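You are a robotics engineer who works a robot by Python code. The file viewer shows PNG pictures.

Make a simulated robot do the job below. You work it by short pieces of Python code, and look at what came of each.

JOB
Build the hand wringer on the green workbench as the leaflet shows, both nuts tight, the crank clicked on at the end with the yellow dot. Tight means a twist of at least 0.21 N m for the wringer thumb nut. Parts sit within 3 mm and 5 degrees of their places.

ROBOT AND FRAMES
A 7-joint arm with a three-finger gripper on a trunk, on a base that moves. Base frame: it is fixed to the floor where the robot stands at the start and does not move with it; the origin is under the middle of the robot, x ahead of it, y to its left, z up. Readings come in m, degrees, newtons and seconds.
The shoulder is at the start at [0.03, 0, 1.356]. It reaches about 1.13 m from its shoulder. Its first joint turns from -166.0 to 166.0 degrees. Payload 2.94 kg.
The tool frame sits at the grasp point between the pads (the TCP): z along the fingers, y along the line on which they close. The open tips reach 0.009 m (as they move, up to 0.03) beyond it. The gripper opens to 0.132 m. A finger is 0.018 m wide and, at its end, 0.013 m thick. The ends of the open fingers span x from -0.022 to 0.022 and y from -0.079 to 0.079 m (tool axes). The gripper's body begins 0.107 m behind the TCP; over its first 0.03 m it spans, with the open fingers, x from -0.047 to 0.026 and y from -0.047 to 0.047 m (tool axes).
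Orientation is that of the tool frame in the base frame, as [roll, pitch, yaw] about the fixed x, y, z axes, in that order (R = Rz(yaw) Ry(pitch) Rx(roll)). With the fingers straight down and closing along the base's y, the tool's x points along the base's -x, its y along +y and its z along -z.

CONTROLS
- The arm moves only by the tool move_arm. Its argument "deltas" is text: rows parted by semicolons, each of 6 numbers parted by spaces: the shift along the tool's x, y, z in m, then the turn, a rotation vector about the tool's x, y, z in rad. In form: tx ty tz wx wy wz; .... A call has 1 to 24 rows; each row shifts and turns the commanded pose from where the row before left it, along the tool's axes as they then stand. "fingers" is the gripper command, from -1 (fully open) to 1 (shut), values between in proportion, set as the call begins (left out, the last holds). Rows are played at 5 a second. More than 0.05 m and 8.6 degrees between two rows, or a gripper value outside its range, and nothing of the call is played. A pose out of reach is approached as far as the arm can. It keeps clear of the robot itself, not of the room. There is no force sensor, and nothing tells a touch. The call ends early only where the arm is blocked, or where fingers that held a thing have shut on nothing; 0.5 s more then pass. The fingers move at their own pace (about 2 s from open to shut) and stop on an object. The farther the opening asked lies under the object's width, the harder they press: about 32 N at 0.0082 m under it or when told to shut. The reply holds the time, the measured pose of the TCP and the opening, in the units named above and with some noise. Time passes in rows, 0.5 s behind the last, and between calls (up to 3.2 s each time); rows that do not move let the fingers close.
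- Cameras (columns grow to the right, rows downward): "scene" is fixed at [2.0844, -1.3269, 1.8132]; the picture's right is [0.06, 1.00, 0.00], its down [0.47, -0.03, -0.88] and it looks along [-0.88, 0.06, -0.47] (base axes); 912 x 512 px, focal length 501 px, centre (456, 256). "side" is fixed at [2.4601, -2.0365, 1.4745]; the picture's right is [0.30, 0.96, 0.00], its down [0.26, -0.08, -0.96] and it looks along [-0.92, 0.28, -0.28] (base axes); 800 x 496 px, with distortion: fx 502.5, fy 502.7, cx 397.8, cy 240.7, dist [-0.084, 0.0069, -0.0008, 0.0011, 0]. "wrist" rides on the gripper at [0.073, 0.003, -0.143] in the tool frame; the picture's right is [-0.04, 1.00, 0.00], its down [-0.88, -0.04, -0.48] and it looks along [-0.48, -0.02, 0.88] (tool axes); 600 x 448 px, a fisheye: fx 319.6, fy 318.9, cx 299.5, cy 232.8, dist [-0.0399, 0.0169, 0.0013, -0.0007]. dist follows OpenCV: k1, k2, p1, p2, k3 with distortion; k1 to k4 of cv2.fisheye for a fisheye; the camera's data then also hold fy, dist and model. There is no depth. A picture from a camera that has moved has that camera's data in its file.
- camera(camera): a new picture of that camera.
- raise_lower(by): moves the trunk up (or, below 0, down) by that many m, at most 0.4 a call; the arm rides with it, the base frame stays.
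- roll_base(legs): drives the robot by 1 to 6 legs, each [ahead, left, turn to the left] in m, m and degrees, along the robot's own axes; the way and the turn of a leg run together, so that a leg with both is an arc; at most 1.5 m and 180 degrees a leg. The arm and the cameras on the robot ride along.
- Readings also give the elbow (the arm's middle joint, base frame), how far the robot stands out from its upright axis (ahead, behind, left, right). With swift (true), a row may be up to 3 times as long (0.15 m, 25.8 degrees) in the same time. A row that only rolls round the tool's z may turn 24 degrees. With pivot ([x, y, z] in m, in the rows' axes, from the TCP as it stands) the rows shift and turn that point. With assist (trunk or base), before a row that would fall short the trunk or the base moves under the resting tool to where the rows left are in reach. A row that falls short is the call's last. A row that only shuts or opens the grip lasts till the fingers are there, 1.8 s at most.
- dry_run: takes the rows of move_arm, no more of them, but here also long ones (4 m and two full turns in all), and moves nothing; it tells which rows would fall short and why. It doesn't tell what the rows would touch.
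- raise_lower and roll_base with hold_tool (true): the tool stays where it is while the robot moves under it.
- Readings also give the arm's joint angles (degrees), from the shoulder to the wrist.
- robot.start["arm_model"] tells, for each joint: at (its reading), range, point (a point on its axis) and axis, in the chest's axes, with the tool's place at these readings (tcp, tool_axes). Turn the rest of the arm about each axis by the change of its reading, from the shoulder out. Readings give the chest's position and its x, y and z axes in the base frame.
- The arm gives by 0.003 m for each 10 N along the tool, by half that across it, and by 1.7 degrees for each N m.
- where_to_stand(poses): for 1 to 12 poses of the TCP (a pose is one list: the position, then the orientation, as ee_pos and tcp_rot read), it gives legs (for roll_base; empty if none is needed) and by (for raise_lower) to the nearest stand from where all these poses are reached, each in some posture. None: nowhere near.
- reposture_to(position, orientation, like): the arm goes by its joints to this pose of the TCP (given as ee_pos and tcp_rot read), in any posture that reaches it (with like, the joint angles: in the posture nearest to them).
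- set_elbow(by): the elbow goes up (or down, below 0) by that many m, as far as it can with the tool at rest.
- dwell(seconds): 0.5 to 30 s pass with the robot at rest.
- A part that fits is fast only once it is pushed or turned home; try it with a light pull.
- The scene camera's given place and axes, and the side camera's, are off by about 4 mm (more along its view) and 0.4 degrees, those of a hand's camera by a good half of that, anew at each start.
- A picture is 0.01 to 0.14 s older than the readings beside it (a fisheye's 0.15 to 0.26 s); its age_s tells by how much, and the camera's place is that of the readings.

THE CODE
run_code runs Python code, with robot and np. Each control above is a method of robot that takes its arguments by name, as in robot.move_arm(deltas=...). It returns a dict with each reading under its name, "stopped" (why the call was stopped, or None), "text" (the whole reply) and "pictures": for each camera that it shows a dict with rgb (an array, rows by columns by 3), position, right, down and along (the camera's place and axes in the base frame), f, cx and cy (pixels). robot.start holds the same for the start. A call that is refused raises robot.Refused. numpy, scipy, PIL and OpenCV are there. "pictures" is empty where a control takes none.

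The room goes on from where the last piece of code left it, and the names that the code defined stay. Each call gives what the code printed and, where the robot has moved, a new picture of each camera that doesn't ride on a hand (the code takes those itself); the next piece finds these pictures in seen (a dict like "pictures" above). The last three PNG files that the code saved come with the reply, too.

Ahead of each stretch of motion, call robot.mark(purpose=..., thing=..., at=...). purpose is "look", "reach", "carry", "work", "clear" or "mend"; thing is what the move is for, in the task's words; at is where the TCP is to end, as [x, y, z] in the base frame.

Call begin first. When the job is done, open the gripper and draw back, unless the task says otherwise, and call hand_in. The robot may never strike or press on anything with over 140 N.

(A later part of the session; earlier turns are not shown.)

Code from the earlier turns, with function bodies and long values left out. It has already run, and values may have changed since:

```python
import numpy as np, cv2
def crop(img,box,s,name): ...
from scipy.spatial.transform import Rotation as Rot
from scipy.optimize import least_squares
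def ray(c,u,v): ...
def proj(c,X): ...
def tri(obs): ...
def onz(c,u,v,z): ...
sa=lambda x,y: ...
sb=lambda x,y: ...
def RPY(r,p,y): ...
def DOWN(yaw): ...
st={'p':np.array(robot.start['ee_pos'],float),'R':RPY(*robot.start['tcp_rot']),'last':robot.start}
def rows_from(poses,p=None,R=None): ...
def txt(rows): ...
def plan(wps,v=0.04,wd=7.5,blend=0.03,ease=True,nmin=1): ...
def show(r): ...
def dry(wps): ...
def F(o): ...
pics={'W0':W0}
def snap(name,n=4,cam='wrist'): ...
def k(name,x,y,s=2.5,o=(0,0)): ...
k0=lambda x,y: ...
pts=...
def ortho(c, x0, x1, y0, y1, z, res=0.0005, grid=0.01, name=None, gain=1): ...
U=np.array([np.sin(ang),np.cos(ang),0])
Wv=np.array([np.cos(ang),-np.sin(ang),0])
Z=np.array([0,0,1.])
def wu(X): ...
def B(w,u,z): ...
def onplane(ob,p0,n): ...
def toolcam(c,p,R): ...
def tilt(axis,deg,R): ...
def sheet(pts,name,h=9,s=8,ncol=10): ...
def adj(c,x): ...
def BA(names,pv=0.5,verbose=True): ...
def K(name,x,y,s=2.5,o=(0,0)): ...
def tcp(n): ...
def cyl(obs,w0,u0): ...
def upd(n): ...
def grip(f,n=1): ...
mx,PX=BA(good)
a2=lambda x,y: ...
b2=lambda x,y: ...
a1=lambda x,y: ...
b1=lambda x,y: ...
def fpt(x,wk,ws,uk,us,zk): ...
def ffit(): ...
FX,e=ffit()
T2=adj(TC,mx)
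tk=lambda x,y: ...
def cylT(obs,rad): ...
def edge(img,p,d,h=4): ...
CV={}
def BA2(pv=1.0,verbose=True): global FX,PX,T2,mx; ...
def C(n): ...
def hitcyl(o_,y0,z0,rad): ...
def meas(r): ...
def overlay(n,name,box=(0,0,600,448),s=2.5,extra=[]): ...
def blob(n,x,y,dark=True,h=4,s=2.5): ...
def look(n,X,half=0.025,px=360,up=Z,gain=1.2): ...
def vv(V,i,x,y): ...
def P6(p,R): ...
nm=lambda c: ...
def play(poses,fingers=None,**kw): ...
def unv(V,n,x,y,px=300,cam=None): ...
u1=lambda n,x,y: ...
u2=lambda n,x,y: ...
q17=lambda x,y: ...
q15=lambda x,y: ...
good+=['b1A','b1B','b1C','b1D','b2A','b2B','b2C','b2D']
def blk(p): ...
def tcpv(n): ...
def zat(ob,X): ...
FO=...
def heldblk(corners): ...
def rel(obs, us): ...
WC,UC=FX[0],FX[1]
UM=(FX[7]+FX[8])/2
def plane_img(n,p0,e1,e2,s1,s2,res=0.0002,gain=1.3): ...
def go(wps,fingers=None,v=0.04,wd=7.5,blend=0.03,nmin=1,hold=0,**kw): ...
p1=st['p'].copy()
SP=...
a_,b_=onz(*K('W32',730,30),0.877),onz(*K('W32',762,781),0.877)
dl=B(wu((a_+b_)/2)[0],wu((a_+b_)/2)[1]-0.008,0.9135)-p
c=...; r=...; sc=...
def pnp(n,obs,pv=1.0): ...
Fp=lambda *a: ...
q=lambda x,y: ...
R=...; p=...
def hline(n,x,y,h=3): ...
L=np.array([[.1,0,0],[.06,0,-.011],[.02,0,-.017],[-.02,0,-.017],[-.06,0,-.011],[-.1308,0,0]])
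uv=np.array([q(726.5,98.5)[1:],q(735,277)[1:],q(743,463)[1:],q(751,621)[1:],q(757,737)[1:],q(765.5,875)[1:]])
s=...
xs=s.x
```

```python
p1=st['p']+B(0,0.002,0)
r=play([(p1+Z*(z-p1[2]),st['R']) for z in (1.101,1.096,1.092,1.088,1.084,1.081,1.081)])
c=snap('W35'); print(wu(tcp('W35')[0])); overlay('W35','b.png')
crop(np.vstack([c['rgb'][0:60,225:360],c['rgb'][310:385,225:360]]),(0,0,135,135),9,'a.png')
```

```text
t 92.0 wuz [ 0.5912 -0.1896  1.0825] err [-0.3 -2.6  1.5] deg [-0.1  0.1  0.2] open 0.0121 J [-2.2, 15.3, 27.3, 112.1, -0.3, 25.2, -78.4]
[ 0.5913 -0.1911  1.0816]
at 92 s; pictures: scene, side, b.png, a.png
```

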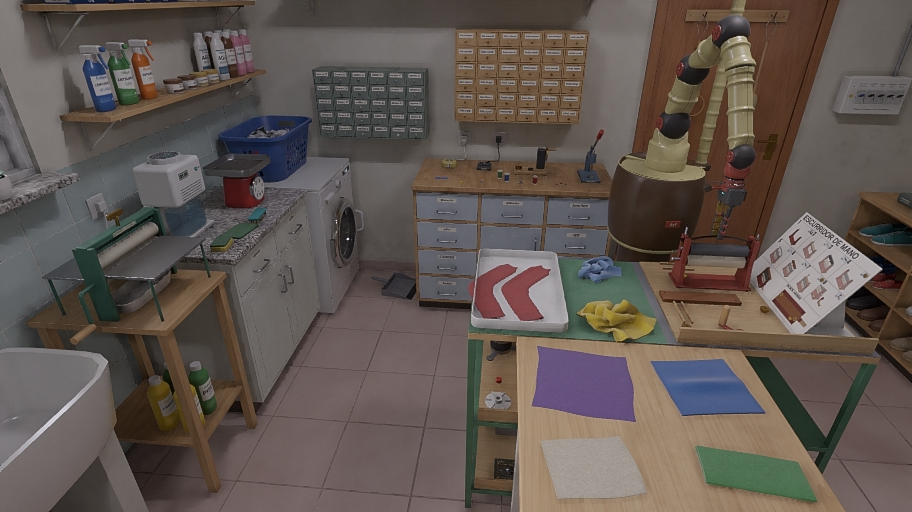

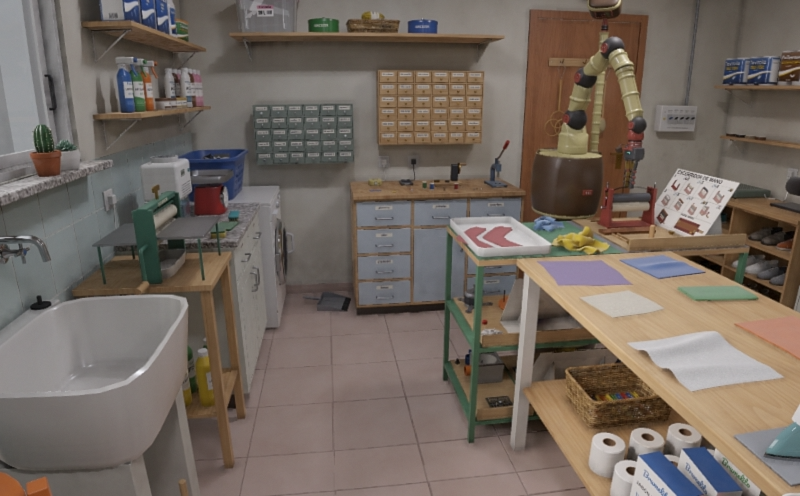

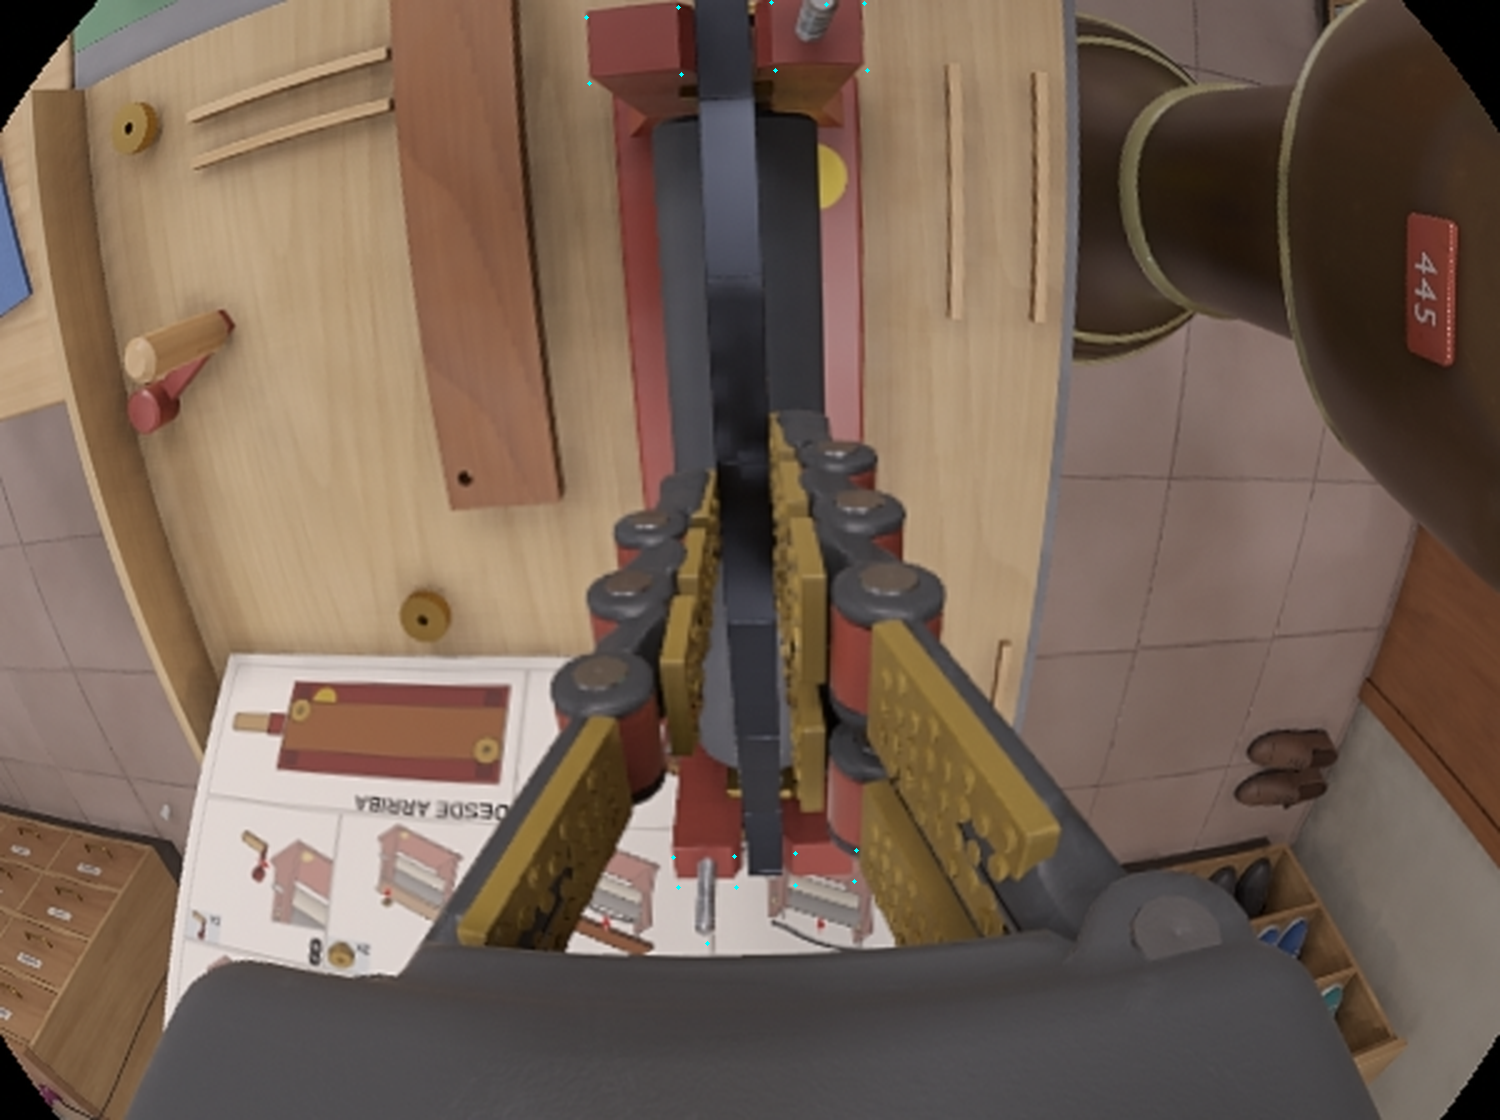

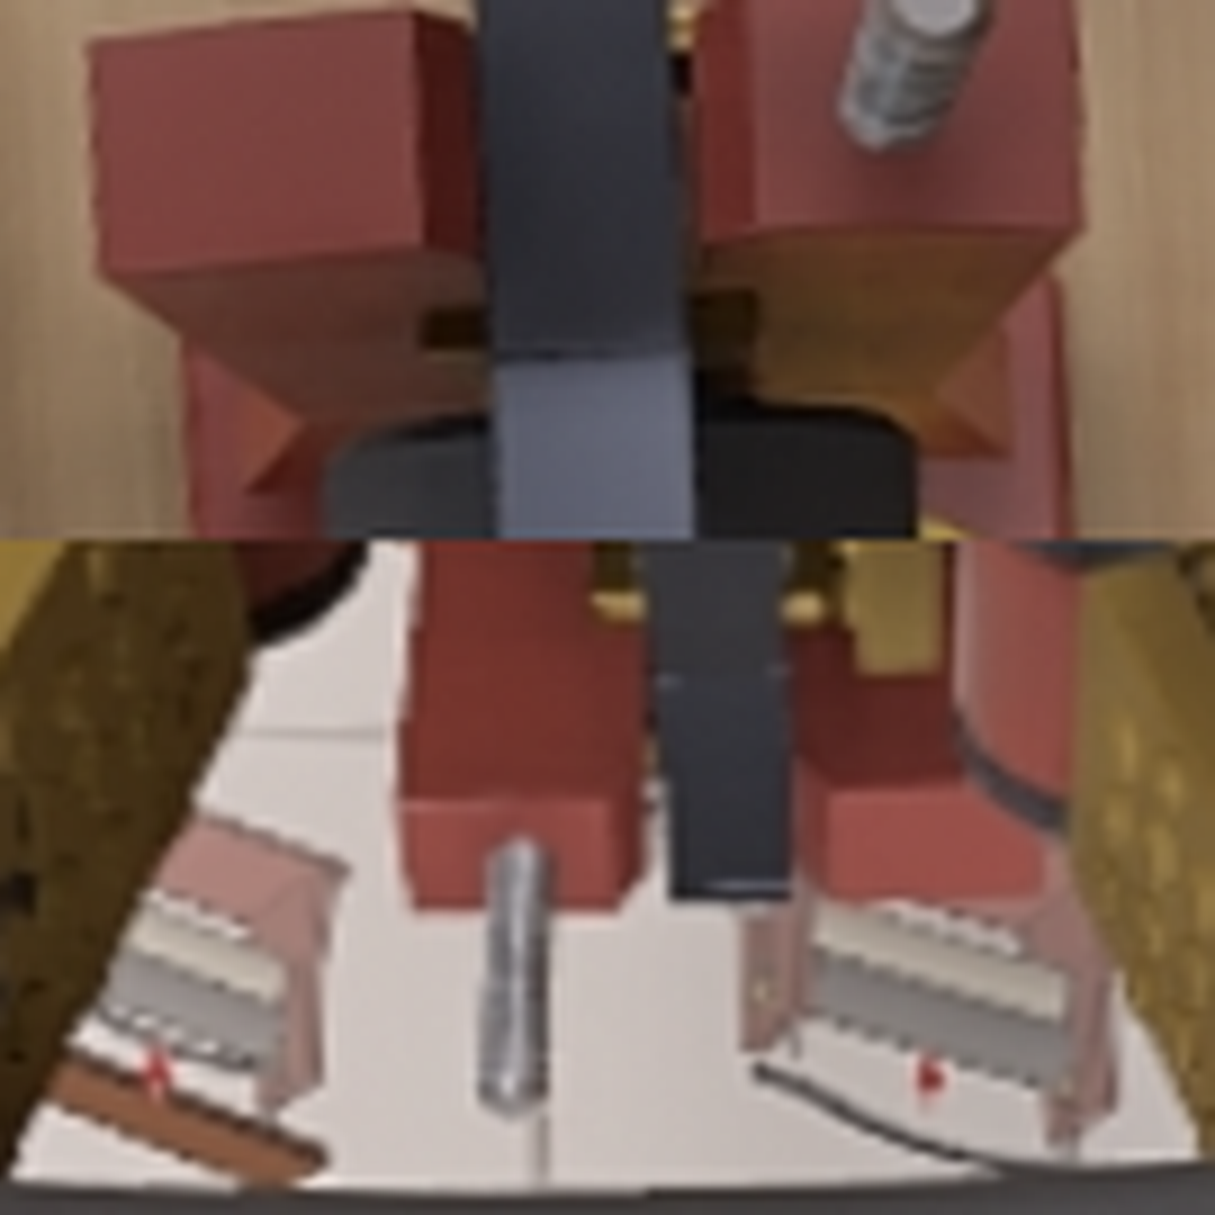

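```python
q=lambda x,y:k('W35',x,y); qa=lambda x,y:k('W35',x,y,9,(225,0)); qb=lambda x,y:k('W35',x,y-540,9,(225,310))
p,R=pnp('W35',[(Fp('a',1,'o',-1,'t'),qa(86,46)),(Fp('a',1,'i',-1,'t'),qa(99,277)),(Fp('c',1,'i',-1,'t'),qa(424,247)),(Fp('c',1,'o',-1,'t'),qa(412,10)),(Fp('a',-1,'i',-1,'t'),qa(1086,231)),(Fp('c',-1,'i',-1,'t'),qa(757,232)),(Fp('a',1,'o',1,'t'),qb(412,910)),(Fp('a',1,'i',1,'t'),qb(398,800)),(Fp('c',1,'i',1,'t'),qb(608,797)),(Fp('c',-1,'i',1,'t'),qb(828,788)),(Fp('p',1,'m',1,'p'),qb(512,1096)),
 (PX['barholeR'],blob('W35',464,478)),(PX['nut1'],blob('W35',423,620)),(PX['nut2'],blob('W35',128,128)),(PX['nutpic'],q(486,749)),(PX['nutpic2'],q(301,710))])
print(wu(p),wu(np.degrees((R*DOWN(260.5).inv()).as_rotvec())))
print('spring centre',wu(p+R.apply(xs[:3])),'ends',[wu(p+R.apply(Rot.from_rotvec([0,xs[3],xs[4]]).apply([e,0,0])+xs[:3])) for e in (.115,-.115)],WC,UC)
print('blk1 inner face',wu(onz(C('W35'),*qa(440,330)[1:],1.0345)),'blk2 inner flange top',wu(onz(C('W35'),*qb(620,605)[1:],1.0345)))
print(st['last']['text'])
```

```text
W35 pnp [ 0.7  2.4 -1.5 -2.1 -0.2 -2.1] [ 0.2 -0.3 -0.1  0.3 -0.1  0.1  0.1 -0.   0.   0.1  0.  -0.1 -0.2  0.1
 -0.7 -0.2  0.1 -0.2  0.2 -0.  -0.   1.2 -0.  -0.2 -0.  -0.1 -0.1  0.2
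  0.5  0.6 -0.1 -0. ]
[ 0.5907 -0.1894  1.0843] [-0.1976  0.1047  0.1543]
spring centre [ 0.5909 -0.1825  1.0489] ends [array([ 0.5912, -0.2975,  1.0489]), array([ 0.5905, -0.0675,  1.0489])] 0.5907955806142168 -0.1819875355100155
blk1 inner face [ 0.6012 -0.2868  1.0345] blk2 inner flange top [ 0.5995 -0.0776  1.0345]
clock: 92.0
ee_pos: [0.5518, -0.2846, 1.0825]
tcp_rot: [179.9, -0.1, -99.3]
opening: 0.0121
joint angles: [-2.2, 15.3, 27.3, 112.1, -0.3, 25.2, -78.4]
elbow: [0.3332, -0.2897, 1.7075]
joints allow a turn about the tool's z of: [250.0, -90.0]
trunk travel left (down, up): [-0.42, 0.12]
robot x, y, heading: [0.0615, -0.3032, -0.2]
stands out: [0.544, 0.27, 0.27, 0.27]
chest position: [0.0673, -0.2982, 1.3553]
chest axes: [[1.0, -0.0041, -0.0044], [0.004, 1.0, -0.001], [0.0044, 0.001, 1.0]]
at 92 s; pictures: none, as the robot has not moved
```

```python
p1=st['p']+B(0,0.0003,0)
r=play([(p1+Z*(z-p1[2]),st['R']) for z in (1.078,1.075,1.0725,1.071,1.071,1.071)])
c=snap('W36'); print(wu(tcp('W36')[0]))
crop(np.vstack([c['rgb'][0:60,225:360],c['rgb'][310:385,225:360]]),(0,0,135,135),9,'a.png')
sc=snap('S9',8,'scene'); crop(sc['rgb'],(665,205,785,275),12,'c.png')
```

```text
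t 93.3 wuz [ 0.5914 -0.1879  1.0752] err [-0.1 -1.2  4.2] deg [-0.1  0.1  0.2] open 0.0121 J [-2.3, 16.2, 27.7, 111.6, -0.3, 24.4, -78.4]
[ 0.5908 -0.1894  1.0727]
at 93 s; pictures: scene, side, a.png, c.png
```

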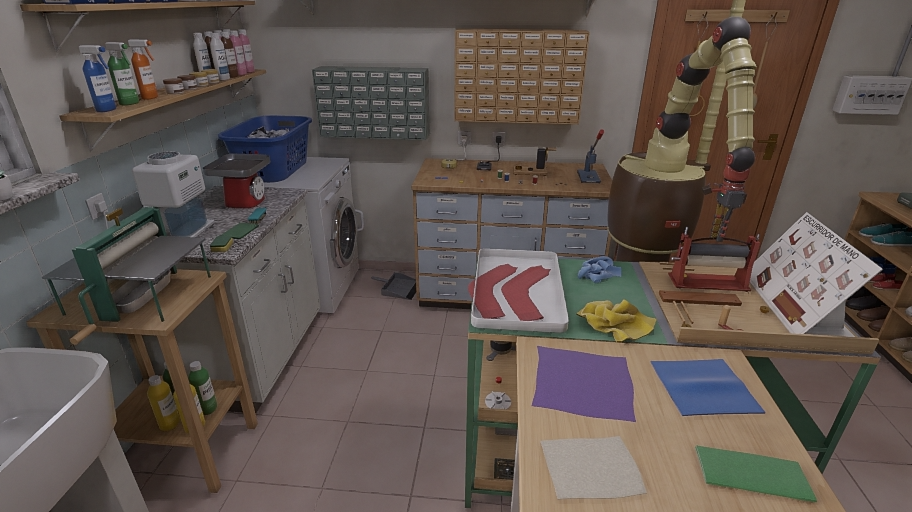

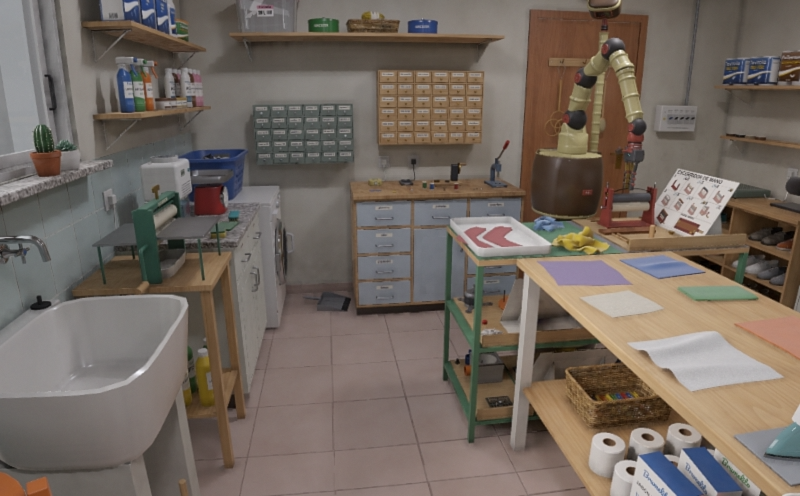

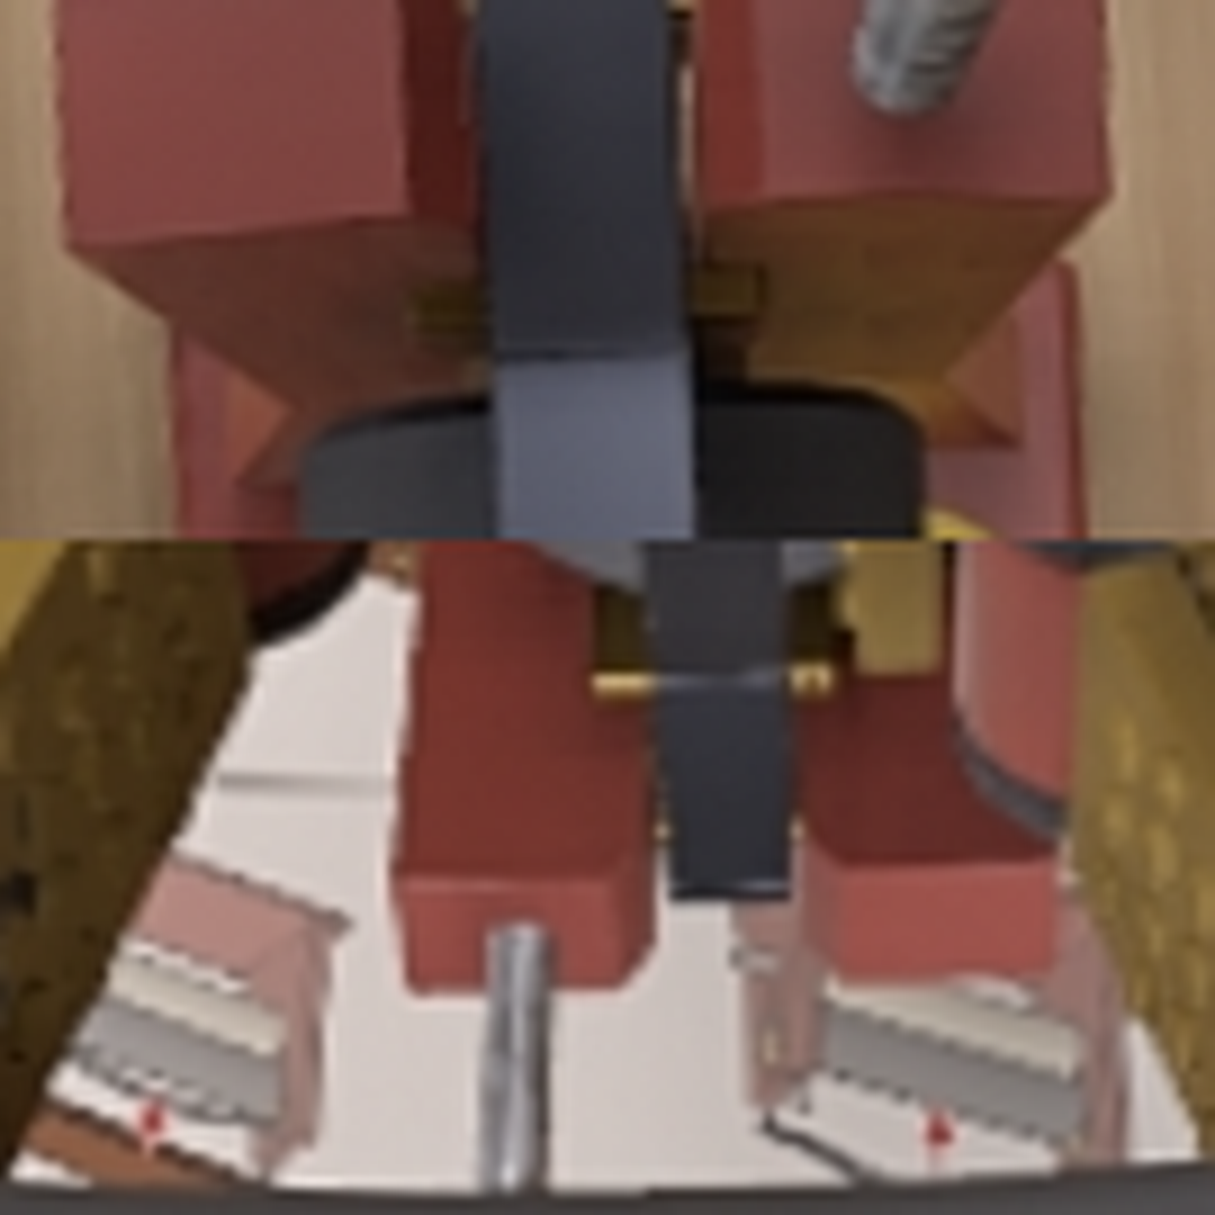

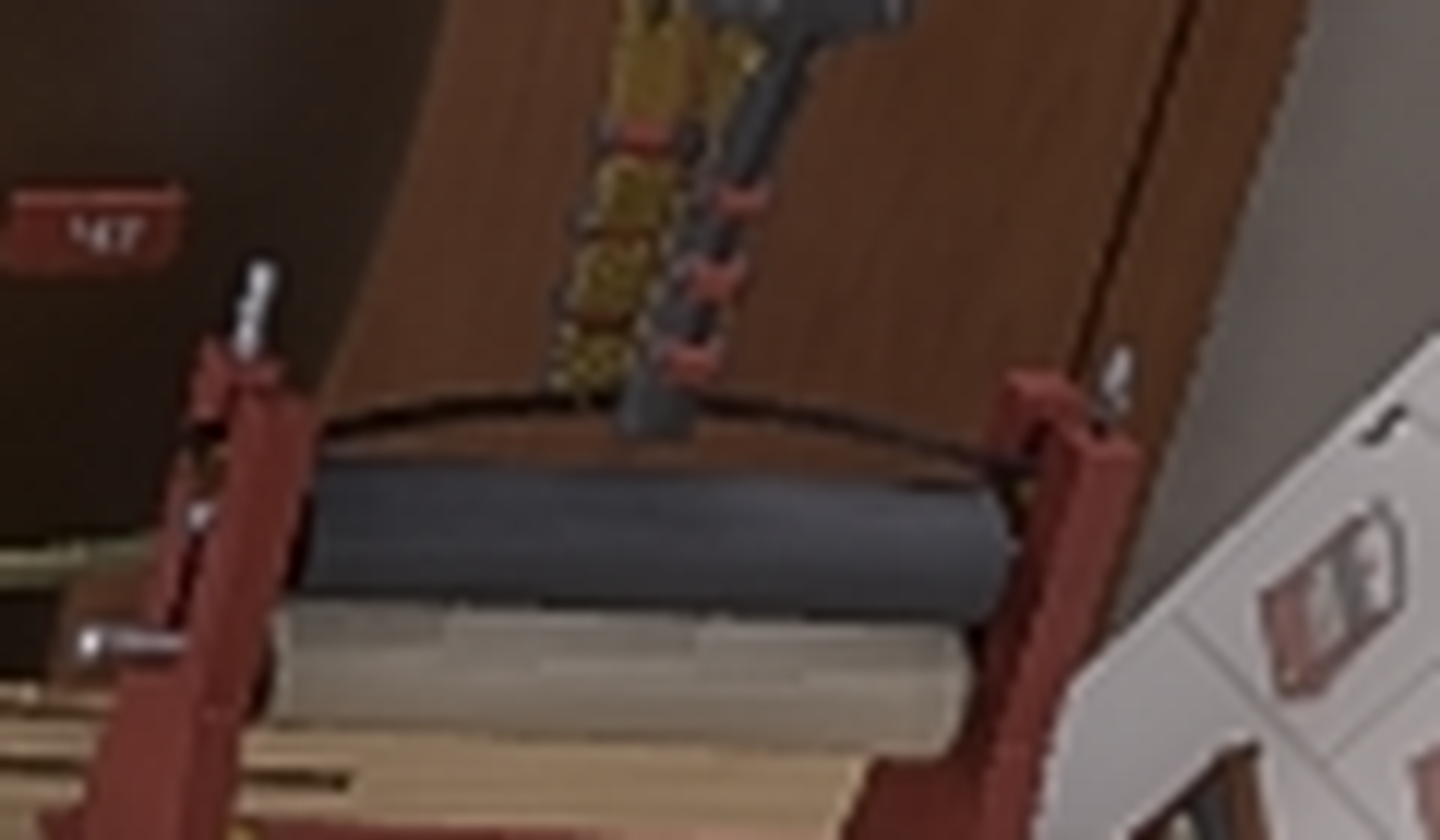

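```python
robot.mark(purpose='clear',thing='leaf spring',at=list(B(WC,UC-0.008,1.11)))
p1=st['p'].copy()
r=play([(p1,st['R'])]*3,fingers=F(0.03))
c=snap('W37'); crop(np.vstack([c['rgb'][0:60,225:360],c['rgb'][310:385,225:360]]),(0,0,135,135),9,'a.png')
robot.mark(purpose='reach',thing='wooden top bar',at=list(B(0.713,-0.273,0.902)))
r=go([(p1+0.04*Z,None),(B(0.705,-0.23,1.09),None),(B(0.7138,-0.272,0.95),DOWN(260.6))],fingers=F(0.08),v=0.035,blend=0.02,hold=1)
c=snap('W38'); print(wu(tcp('W38')[0])); overlay('W38','b.png',extra=[PX[n] for n in good if n[:2] not in('b1','b2')])
sd_=snap('D2',8,'side'); sc=snap('S10',8,'scene'); crop(sd_['rgb'],(590,170,680,235),14,'c.png')
```

```text
t 94.7 wuz [ 0.5911 -0.1878  1.0713] err [-0.4 -1.1  0.3] deg [-0.2  0.1  0.1] open 0.0303 J [-2.3, 16.4, 27.9, 111.6, -0.4, 24.1, -78.2]
t 98.1 wuz [ 0.7116 -0.2753  0.9494] err [-2.2 -3.3 -0.6] deg [-0.1 -0.1  0.1] open 0.0797 J [8.7, 38.6, 27.7, 89.9, 0.2, 23.4, -89.8]
[ 0.7119 -0.2739  0.9489]
at 98 s; pictures: scene, side, a.png, b.png, c.png
```

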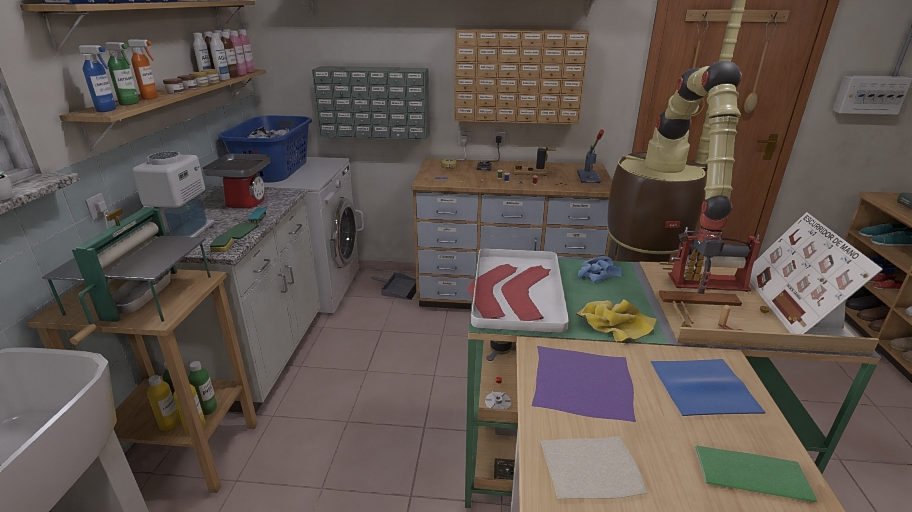

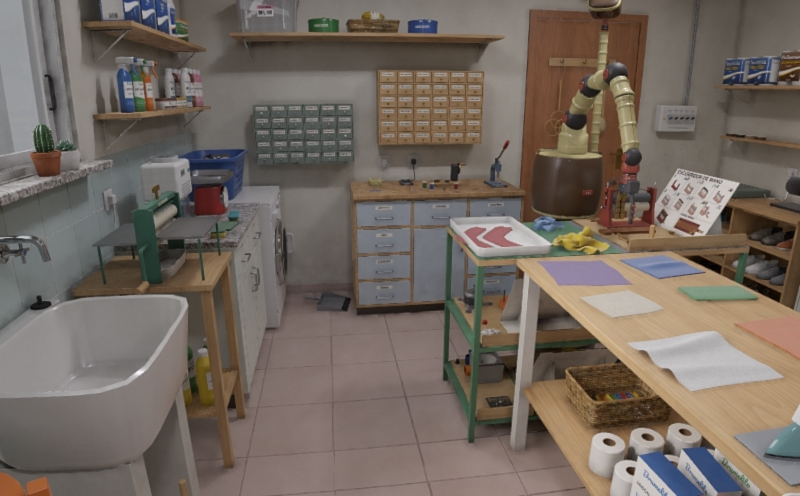

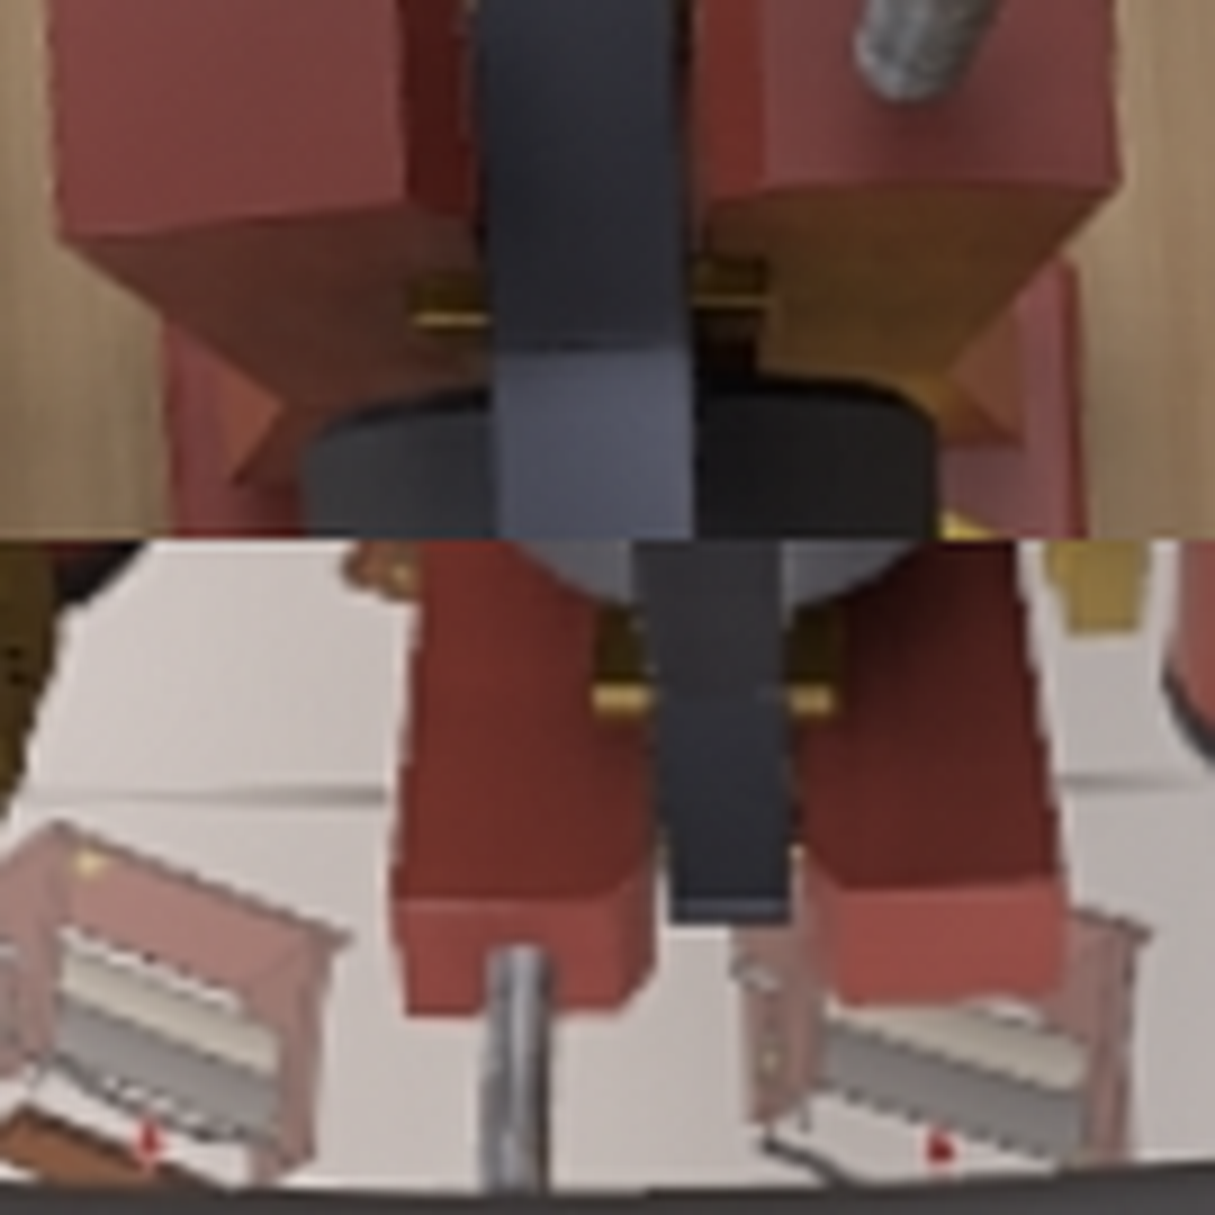

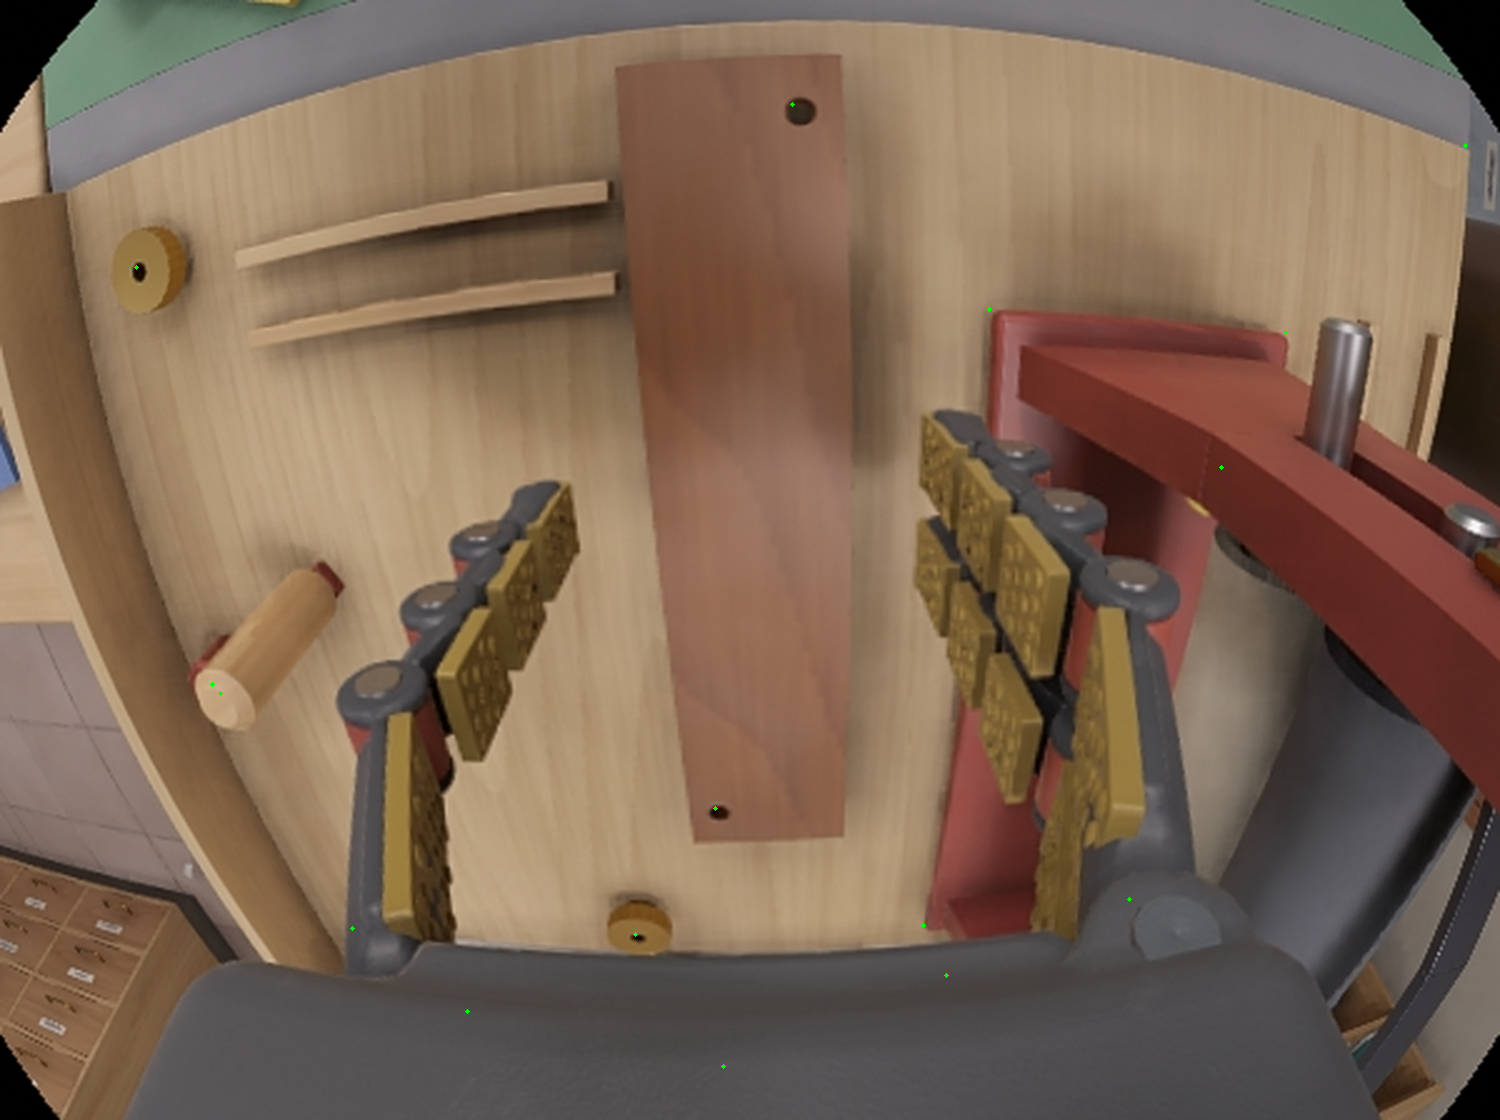

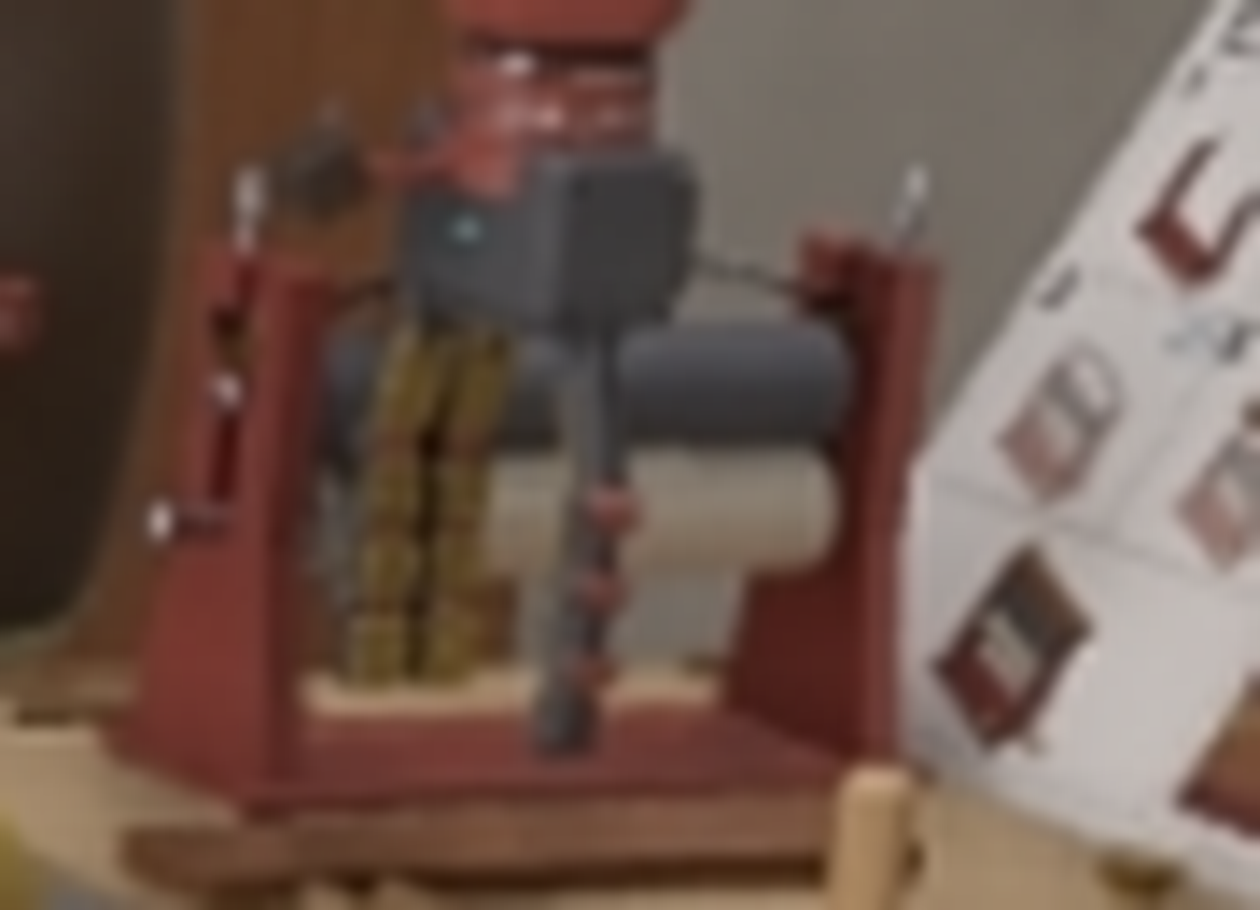

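```python
qa=lambda x,y:k('W36',x,y,9,(225,0)); qb=lambda x,y:k('W36',x,y-540,9,(225,310))
p,R=pnp('W36',[(Fp('a',1,'i',-1,'t'),qa(68,248)),(Fp('c',1,'i',-1,'t'),qa(411,214)),(Fp('a',-1,'i',-1,'t'),qa(1112,199)),(Fp('c',-1,'i',-1,'t'),qa(767,198)),(Fp('a',1,'o',1,'t'),qb(408,994)),(Fp('a',1,'i',1,'t'),qb(391,880)),(Fp('c',1,'i',1,'t'),qb(612,876)),(Fp('c',-1,'i',1,'t'),qb(836,866)),(Fp('a',-1,'i',1,'t'),qb(1061,857))],1.5)
print('spring end top',wu(p+R.apply(xs[:3])))
q=lambda x,y:k('W27',x,y,7,(250,110)); q2=lambda x,y:k('W27',x,y,8,(0,150))
o27=[(q(229,266),'a',-1,'i',1,'t'),(q(413,259),'a',-1,'o',1,'t'),(q(269,855),'a',1,'i',1,'t'),(q(436,848),'a',1,'o',1,'t'),(q(349,897),'p',1,'m',1,'p'),(q(267,96),'a',-1,'i',1,'b'),(q(388,91),'a',-1,'o',1,'b'),(q2(164,284),'a',-1,'o',-1,'t'),(q2(245,265),'a',-1,'i',-1,'t'),(q2(403,743),'a',1,'i',-1,'t'),(q2(323,746),'a',1,'o',-1,'t'),(q2(63,483),'p',-1,'m',-1,'p')]
FO+=o27; pts['barholeL'].append(blob('W27',807/8*2.5,(150+641/8)*2.5))
pts['barholeL'].append(blob('W38',800,111,h=9)); pts['barholeR']+=[blob('W38',719,813,h=6),blob('W32',1054,593,h=6)]; pts['nut2'].append(blob('W38',139,271,h=5)); pts['nut1'].append(k('W38',638,938))
pts['baseLH']+=[k('W38',993,311),k('W32',1305,112)]; pts['dot'].append(k('W32',1451,278)); pts['nutpic2'].append(k('W32',697,902)); pts['hub'].append(k('W32',451,449))
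good.remove('cranktop')
BA2(verbose=False)
for n in ['hub','nut1','nut2','barholeL','barholeR']: print(n,wu(PX[n]))
print('block1 top',wu(onplane(K('W27',440,432,8,(0,150)),B(0,-0.2868,0),U)))
print('spring crown from W38',[wu(onplane(K('W38',x,y),B(FX[0]+0.006,0,0),Wv)) for x,y in [(1463,866),(1437,949),(1383,1032)]])
cs=np.array([wu(onz(*K('W38',x,y),0.883)) for x,y in [(615,67),(840,54),(694,843),(844,836)]]); print(cs,cs.mean(0))
print('tcp',wu(tcpv('W38')[0]))
print('crank top',wu(tri([K('W38',222,702),K('W32',577,368),K('W24',1118,30),K('W17',843,256)])[0]))
print('axle tip',wu(tri([K('W38',1345,324),K('W11',207,317)])[0]))
crop(pics['W38']['rgb'],(305,30,335,60),25,'a.png')
```

```text
W36 pnp [-0.3  1.1 -1.3  0.2  1.   0.7] [-0.1  0.2  0.1  0.   0.2 -0.1 -0.2 -0.1 -0.1 -0.3 -0.4 -0.  -0.1  0.
  0.3  0.3  0.2 -0.1]
spring end top [ 0.5911 -0.1821  1.039 ]
mount [0.75 1.35 0.66] [0.002 0.041 0.073] sd [0.25 0.95 1.75] [0.054 0.056 0.068] fing [ 0.0064 -0.0705  0.0288  0.0006] rms 0.94 max 5.9
{'w': 0.5909, 'u': -0.1821, 'yaw': -0.0001, 'a': 0.0286, 'c': 0.0096, 's': 0.0064, 'p': 0.0176, 'i': 0.1071, 'o': 0.1227, 'top': 1.0561, 'bot': 0.9588, 'stud': 1.0847} [0.3 0.3 1.3 0.1 0.1 0.2 0.1 0.2 0.2 1.9 1.9 2. ]
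hub [ 0.9211 -0.1996  0.8891]
nut1 [ 0.7697 -0.0611  0.8852]
nut2 [ 0.9028 -0.3556  0.8855]
barholeL [ 0.6955 -0.3682  0.8829]
barholeR [ 0.7291 -0.1385  0.8833]
block1 top [ 0.591  -0.2868  1.0356]
spring crown from W38 [array([ 0.5969, -0.2617,  1.0412]), array([ 0.5969, -0.2465,  1.047 ]), array([ 0.5969, -0.2237,  1.0497])]
[[ 0.7417 -0.3834  0.883 ]
 [ 0.6849 -0.3839  0.883 ]
 [ 0.74   -0.1218  0.883 ]
 [ 0.6828 -0.1229  0.883 ]] [ 0.71235 -0.253    0.883  ]
tcp [ 0.7127 -0.2752  0.9486]
crank top [ 0.8659 -0.2328  0.9421]
axle tip [ 0.5912 -0.3309  0.9636]
at 98 s; pictures: a.png
```

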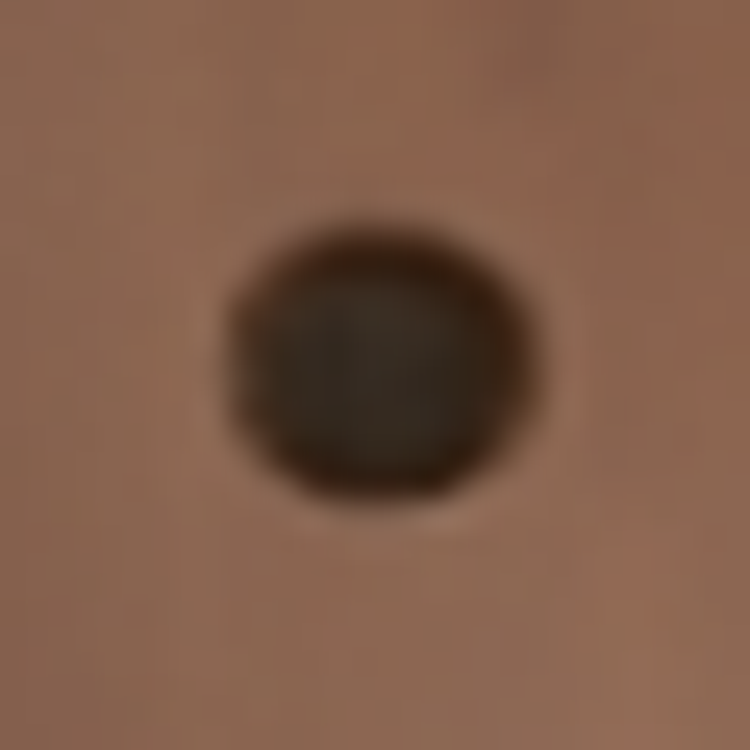

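```python
WC,UC=FX[0],FX[1]
dl=B(0.7124,-0.273,0.9025)-tcpv('W38')[0]
r=go([(st['p']+dl,DOWN(260.8))],v=0.018)
r=grip(1.0)
c=snap('W39'); overlay('W39','a.png')
if 0.054<r['opening']<0.060:
    robot.mark(purpose='carry',thing='wooden top bar',at=list(B(WC,UC-0.02,1.0885)))
    st['off']=B(-0.0007,-0.0018,0.0005)
    r=go([(st['p']+0.05*Z,None),(B(0.70,UC-0.025,1.15),DOWN(260.4)),(B(WC,UC-0.02,1.145)-st['off'],None),(B(WC,UC-0.02,1.123)-st['off'],None)],v=0.028,blend=0.03,hold=3)
    c=snap('W40'); print(wu(tcp('W40')[0])); overlay('W40','b.png')
    sc=snap('S11',8,'scene'); crop(sc['rgb'],(665,205,785,275),12,'c.png')
```

```text
t 99.3 wuz [ 0.7122 -0.27    0.9047] err [-1.2 -0.1  0.8] deg [-0.1 -0.1 -0.1] open 0.0797 J [8.4, 43.6, 28.8, 86.6, 0.3, 20.7, -89.5]
t 101.1 wuz [ 0.7126 -0.27    0.9044] err [-0.8 -0.1  0.5] deg [-0.1 -0.  -0.1] open 0.057 J [8.3, 43.6, 28.8, 86.6, 0.1, 20.8, -89.4]
t 105.8 wuz [ 0.5903 -0.2018  1.1233] err [-1.2 -1.5  0.8] deg [-0.2 -0.1  0.3] open 0.057 J [-0.7, 9.8, 27.8, 112.1, -0.1, 30.2, -80.2]
[ 0.5909 -0.2016  1.1217]
at 106 s; pictures: scene, side, a.png, b.png, c.png
```

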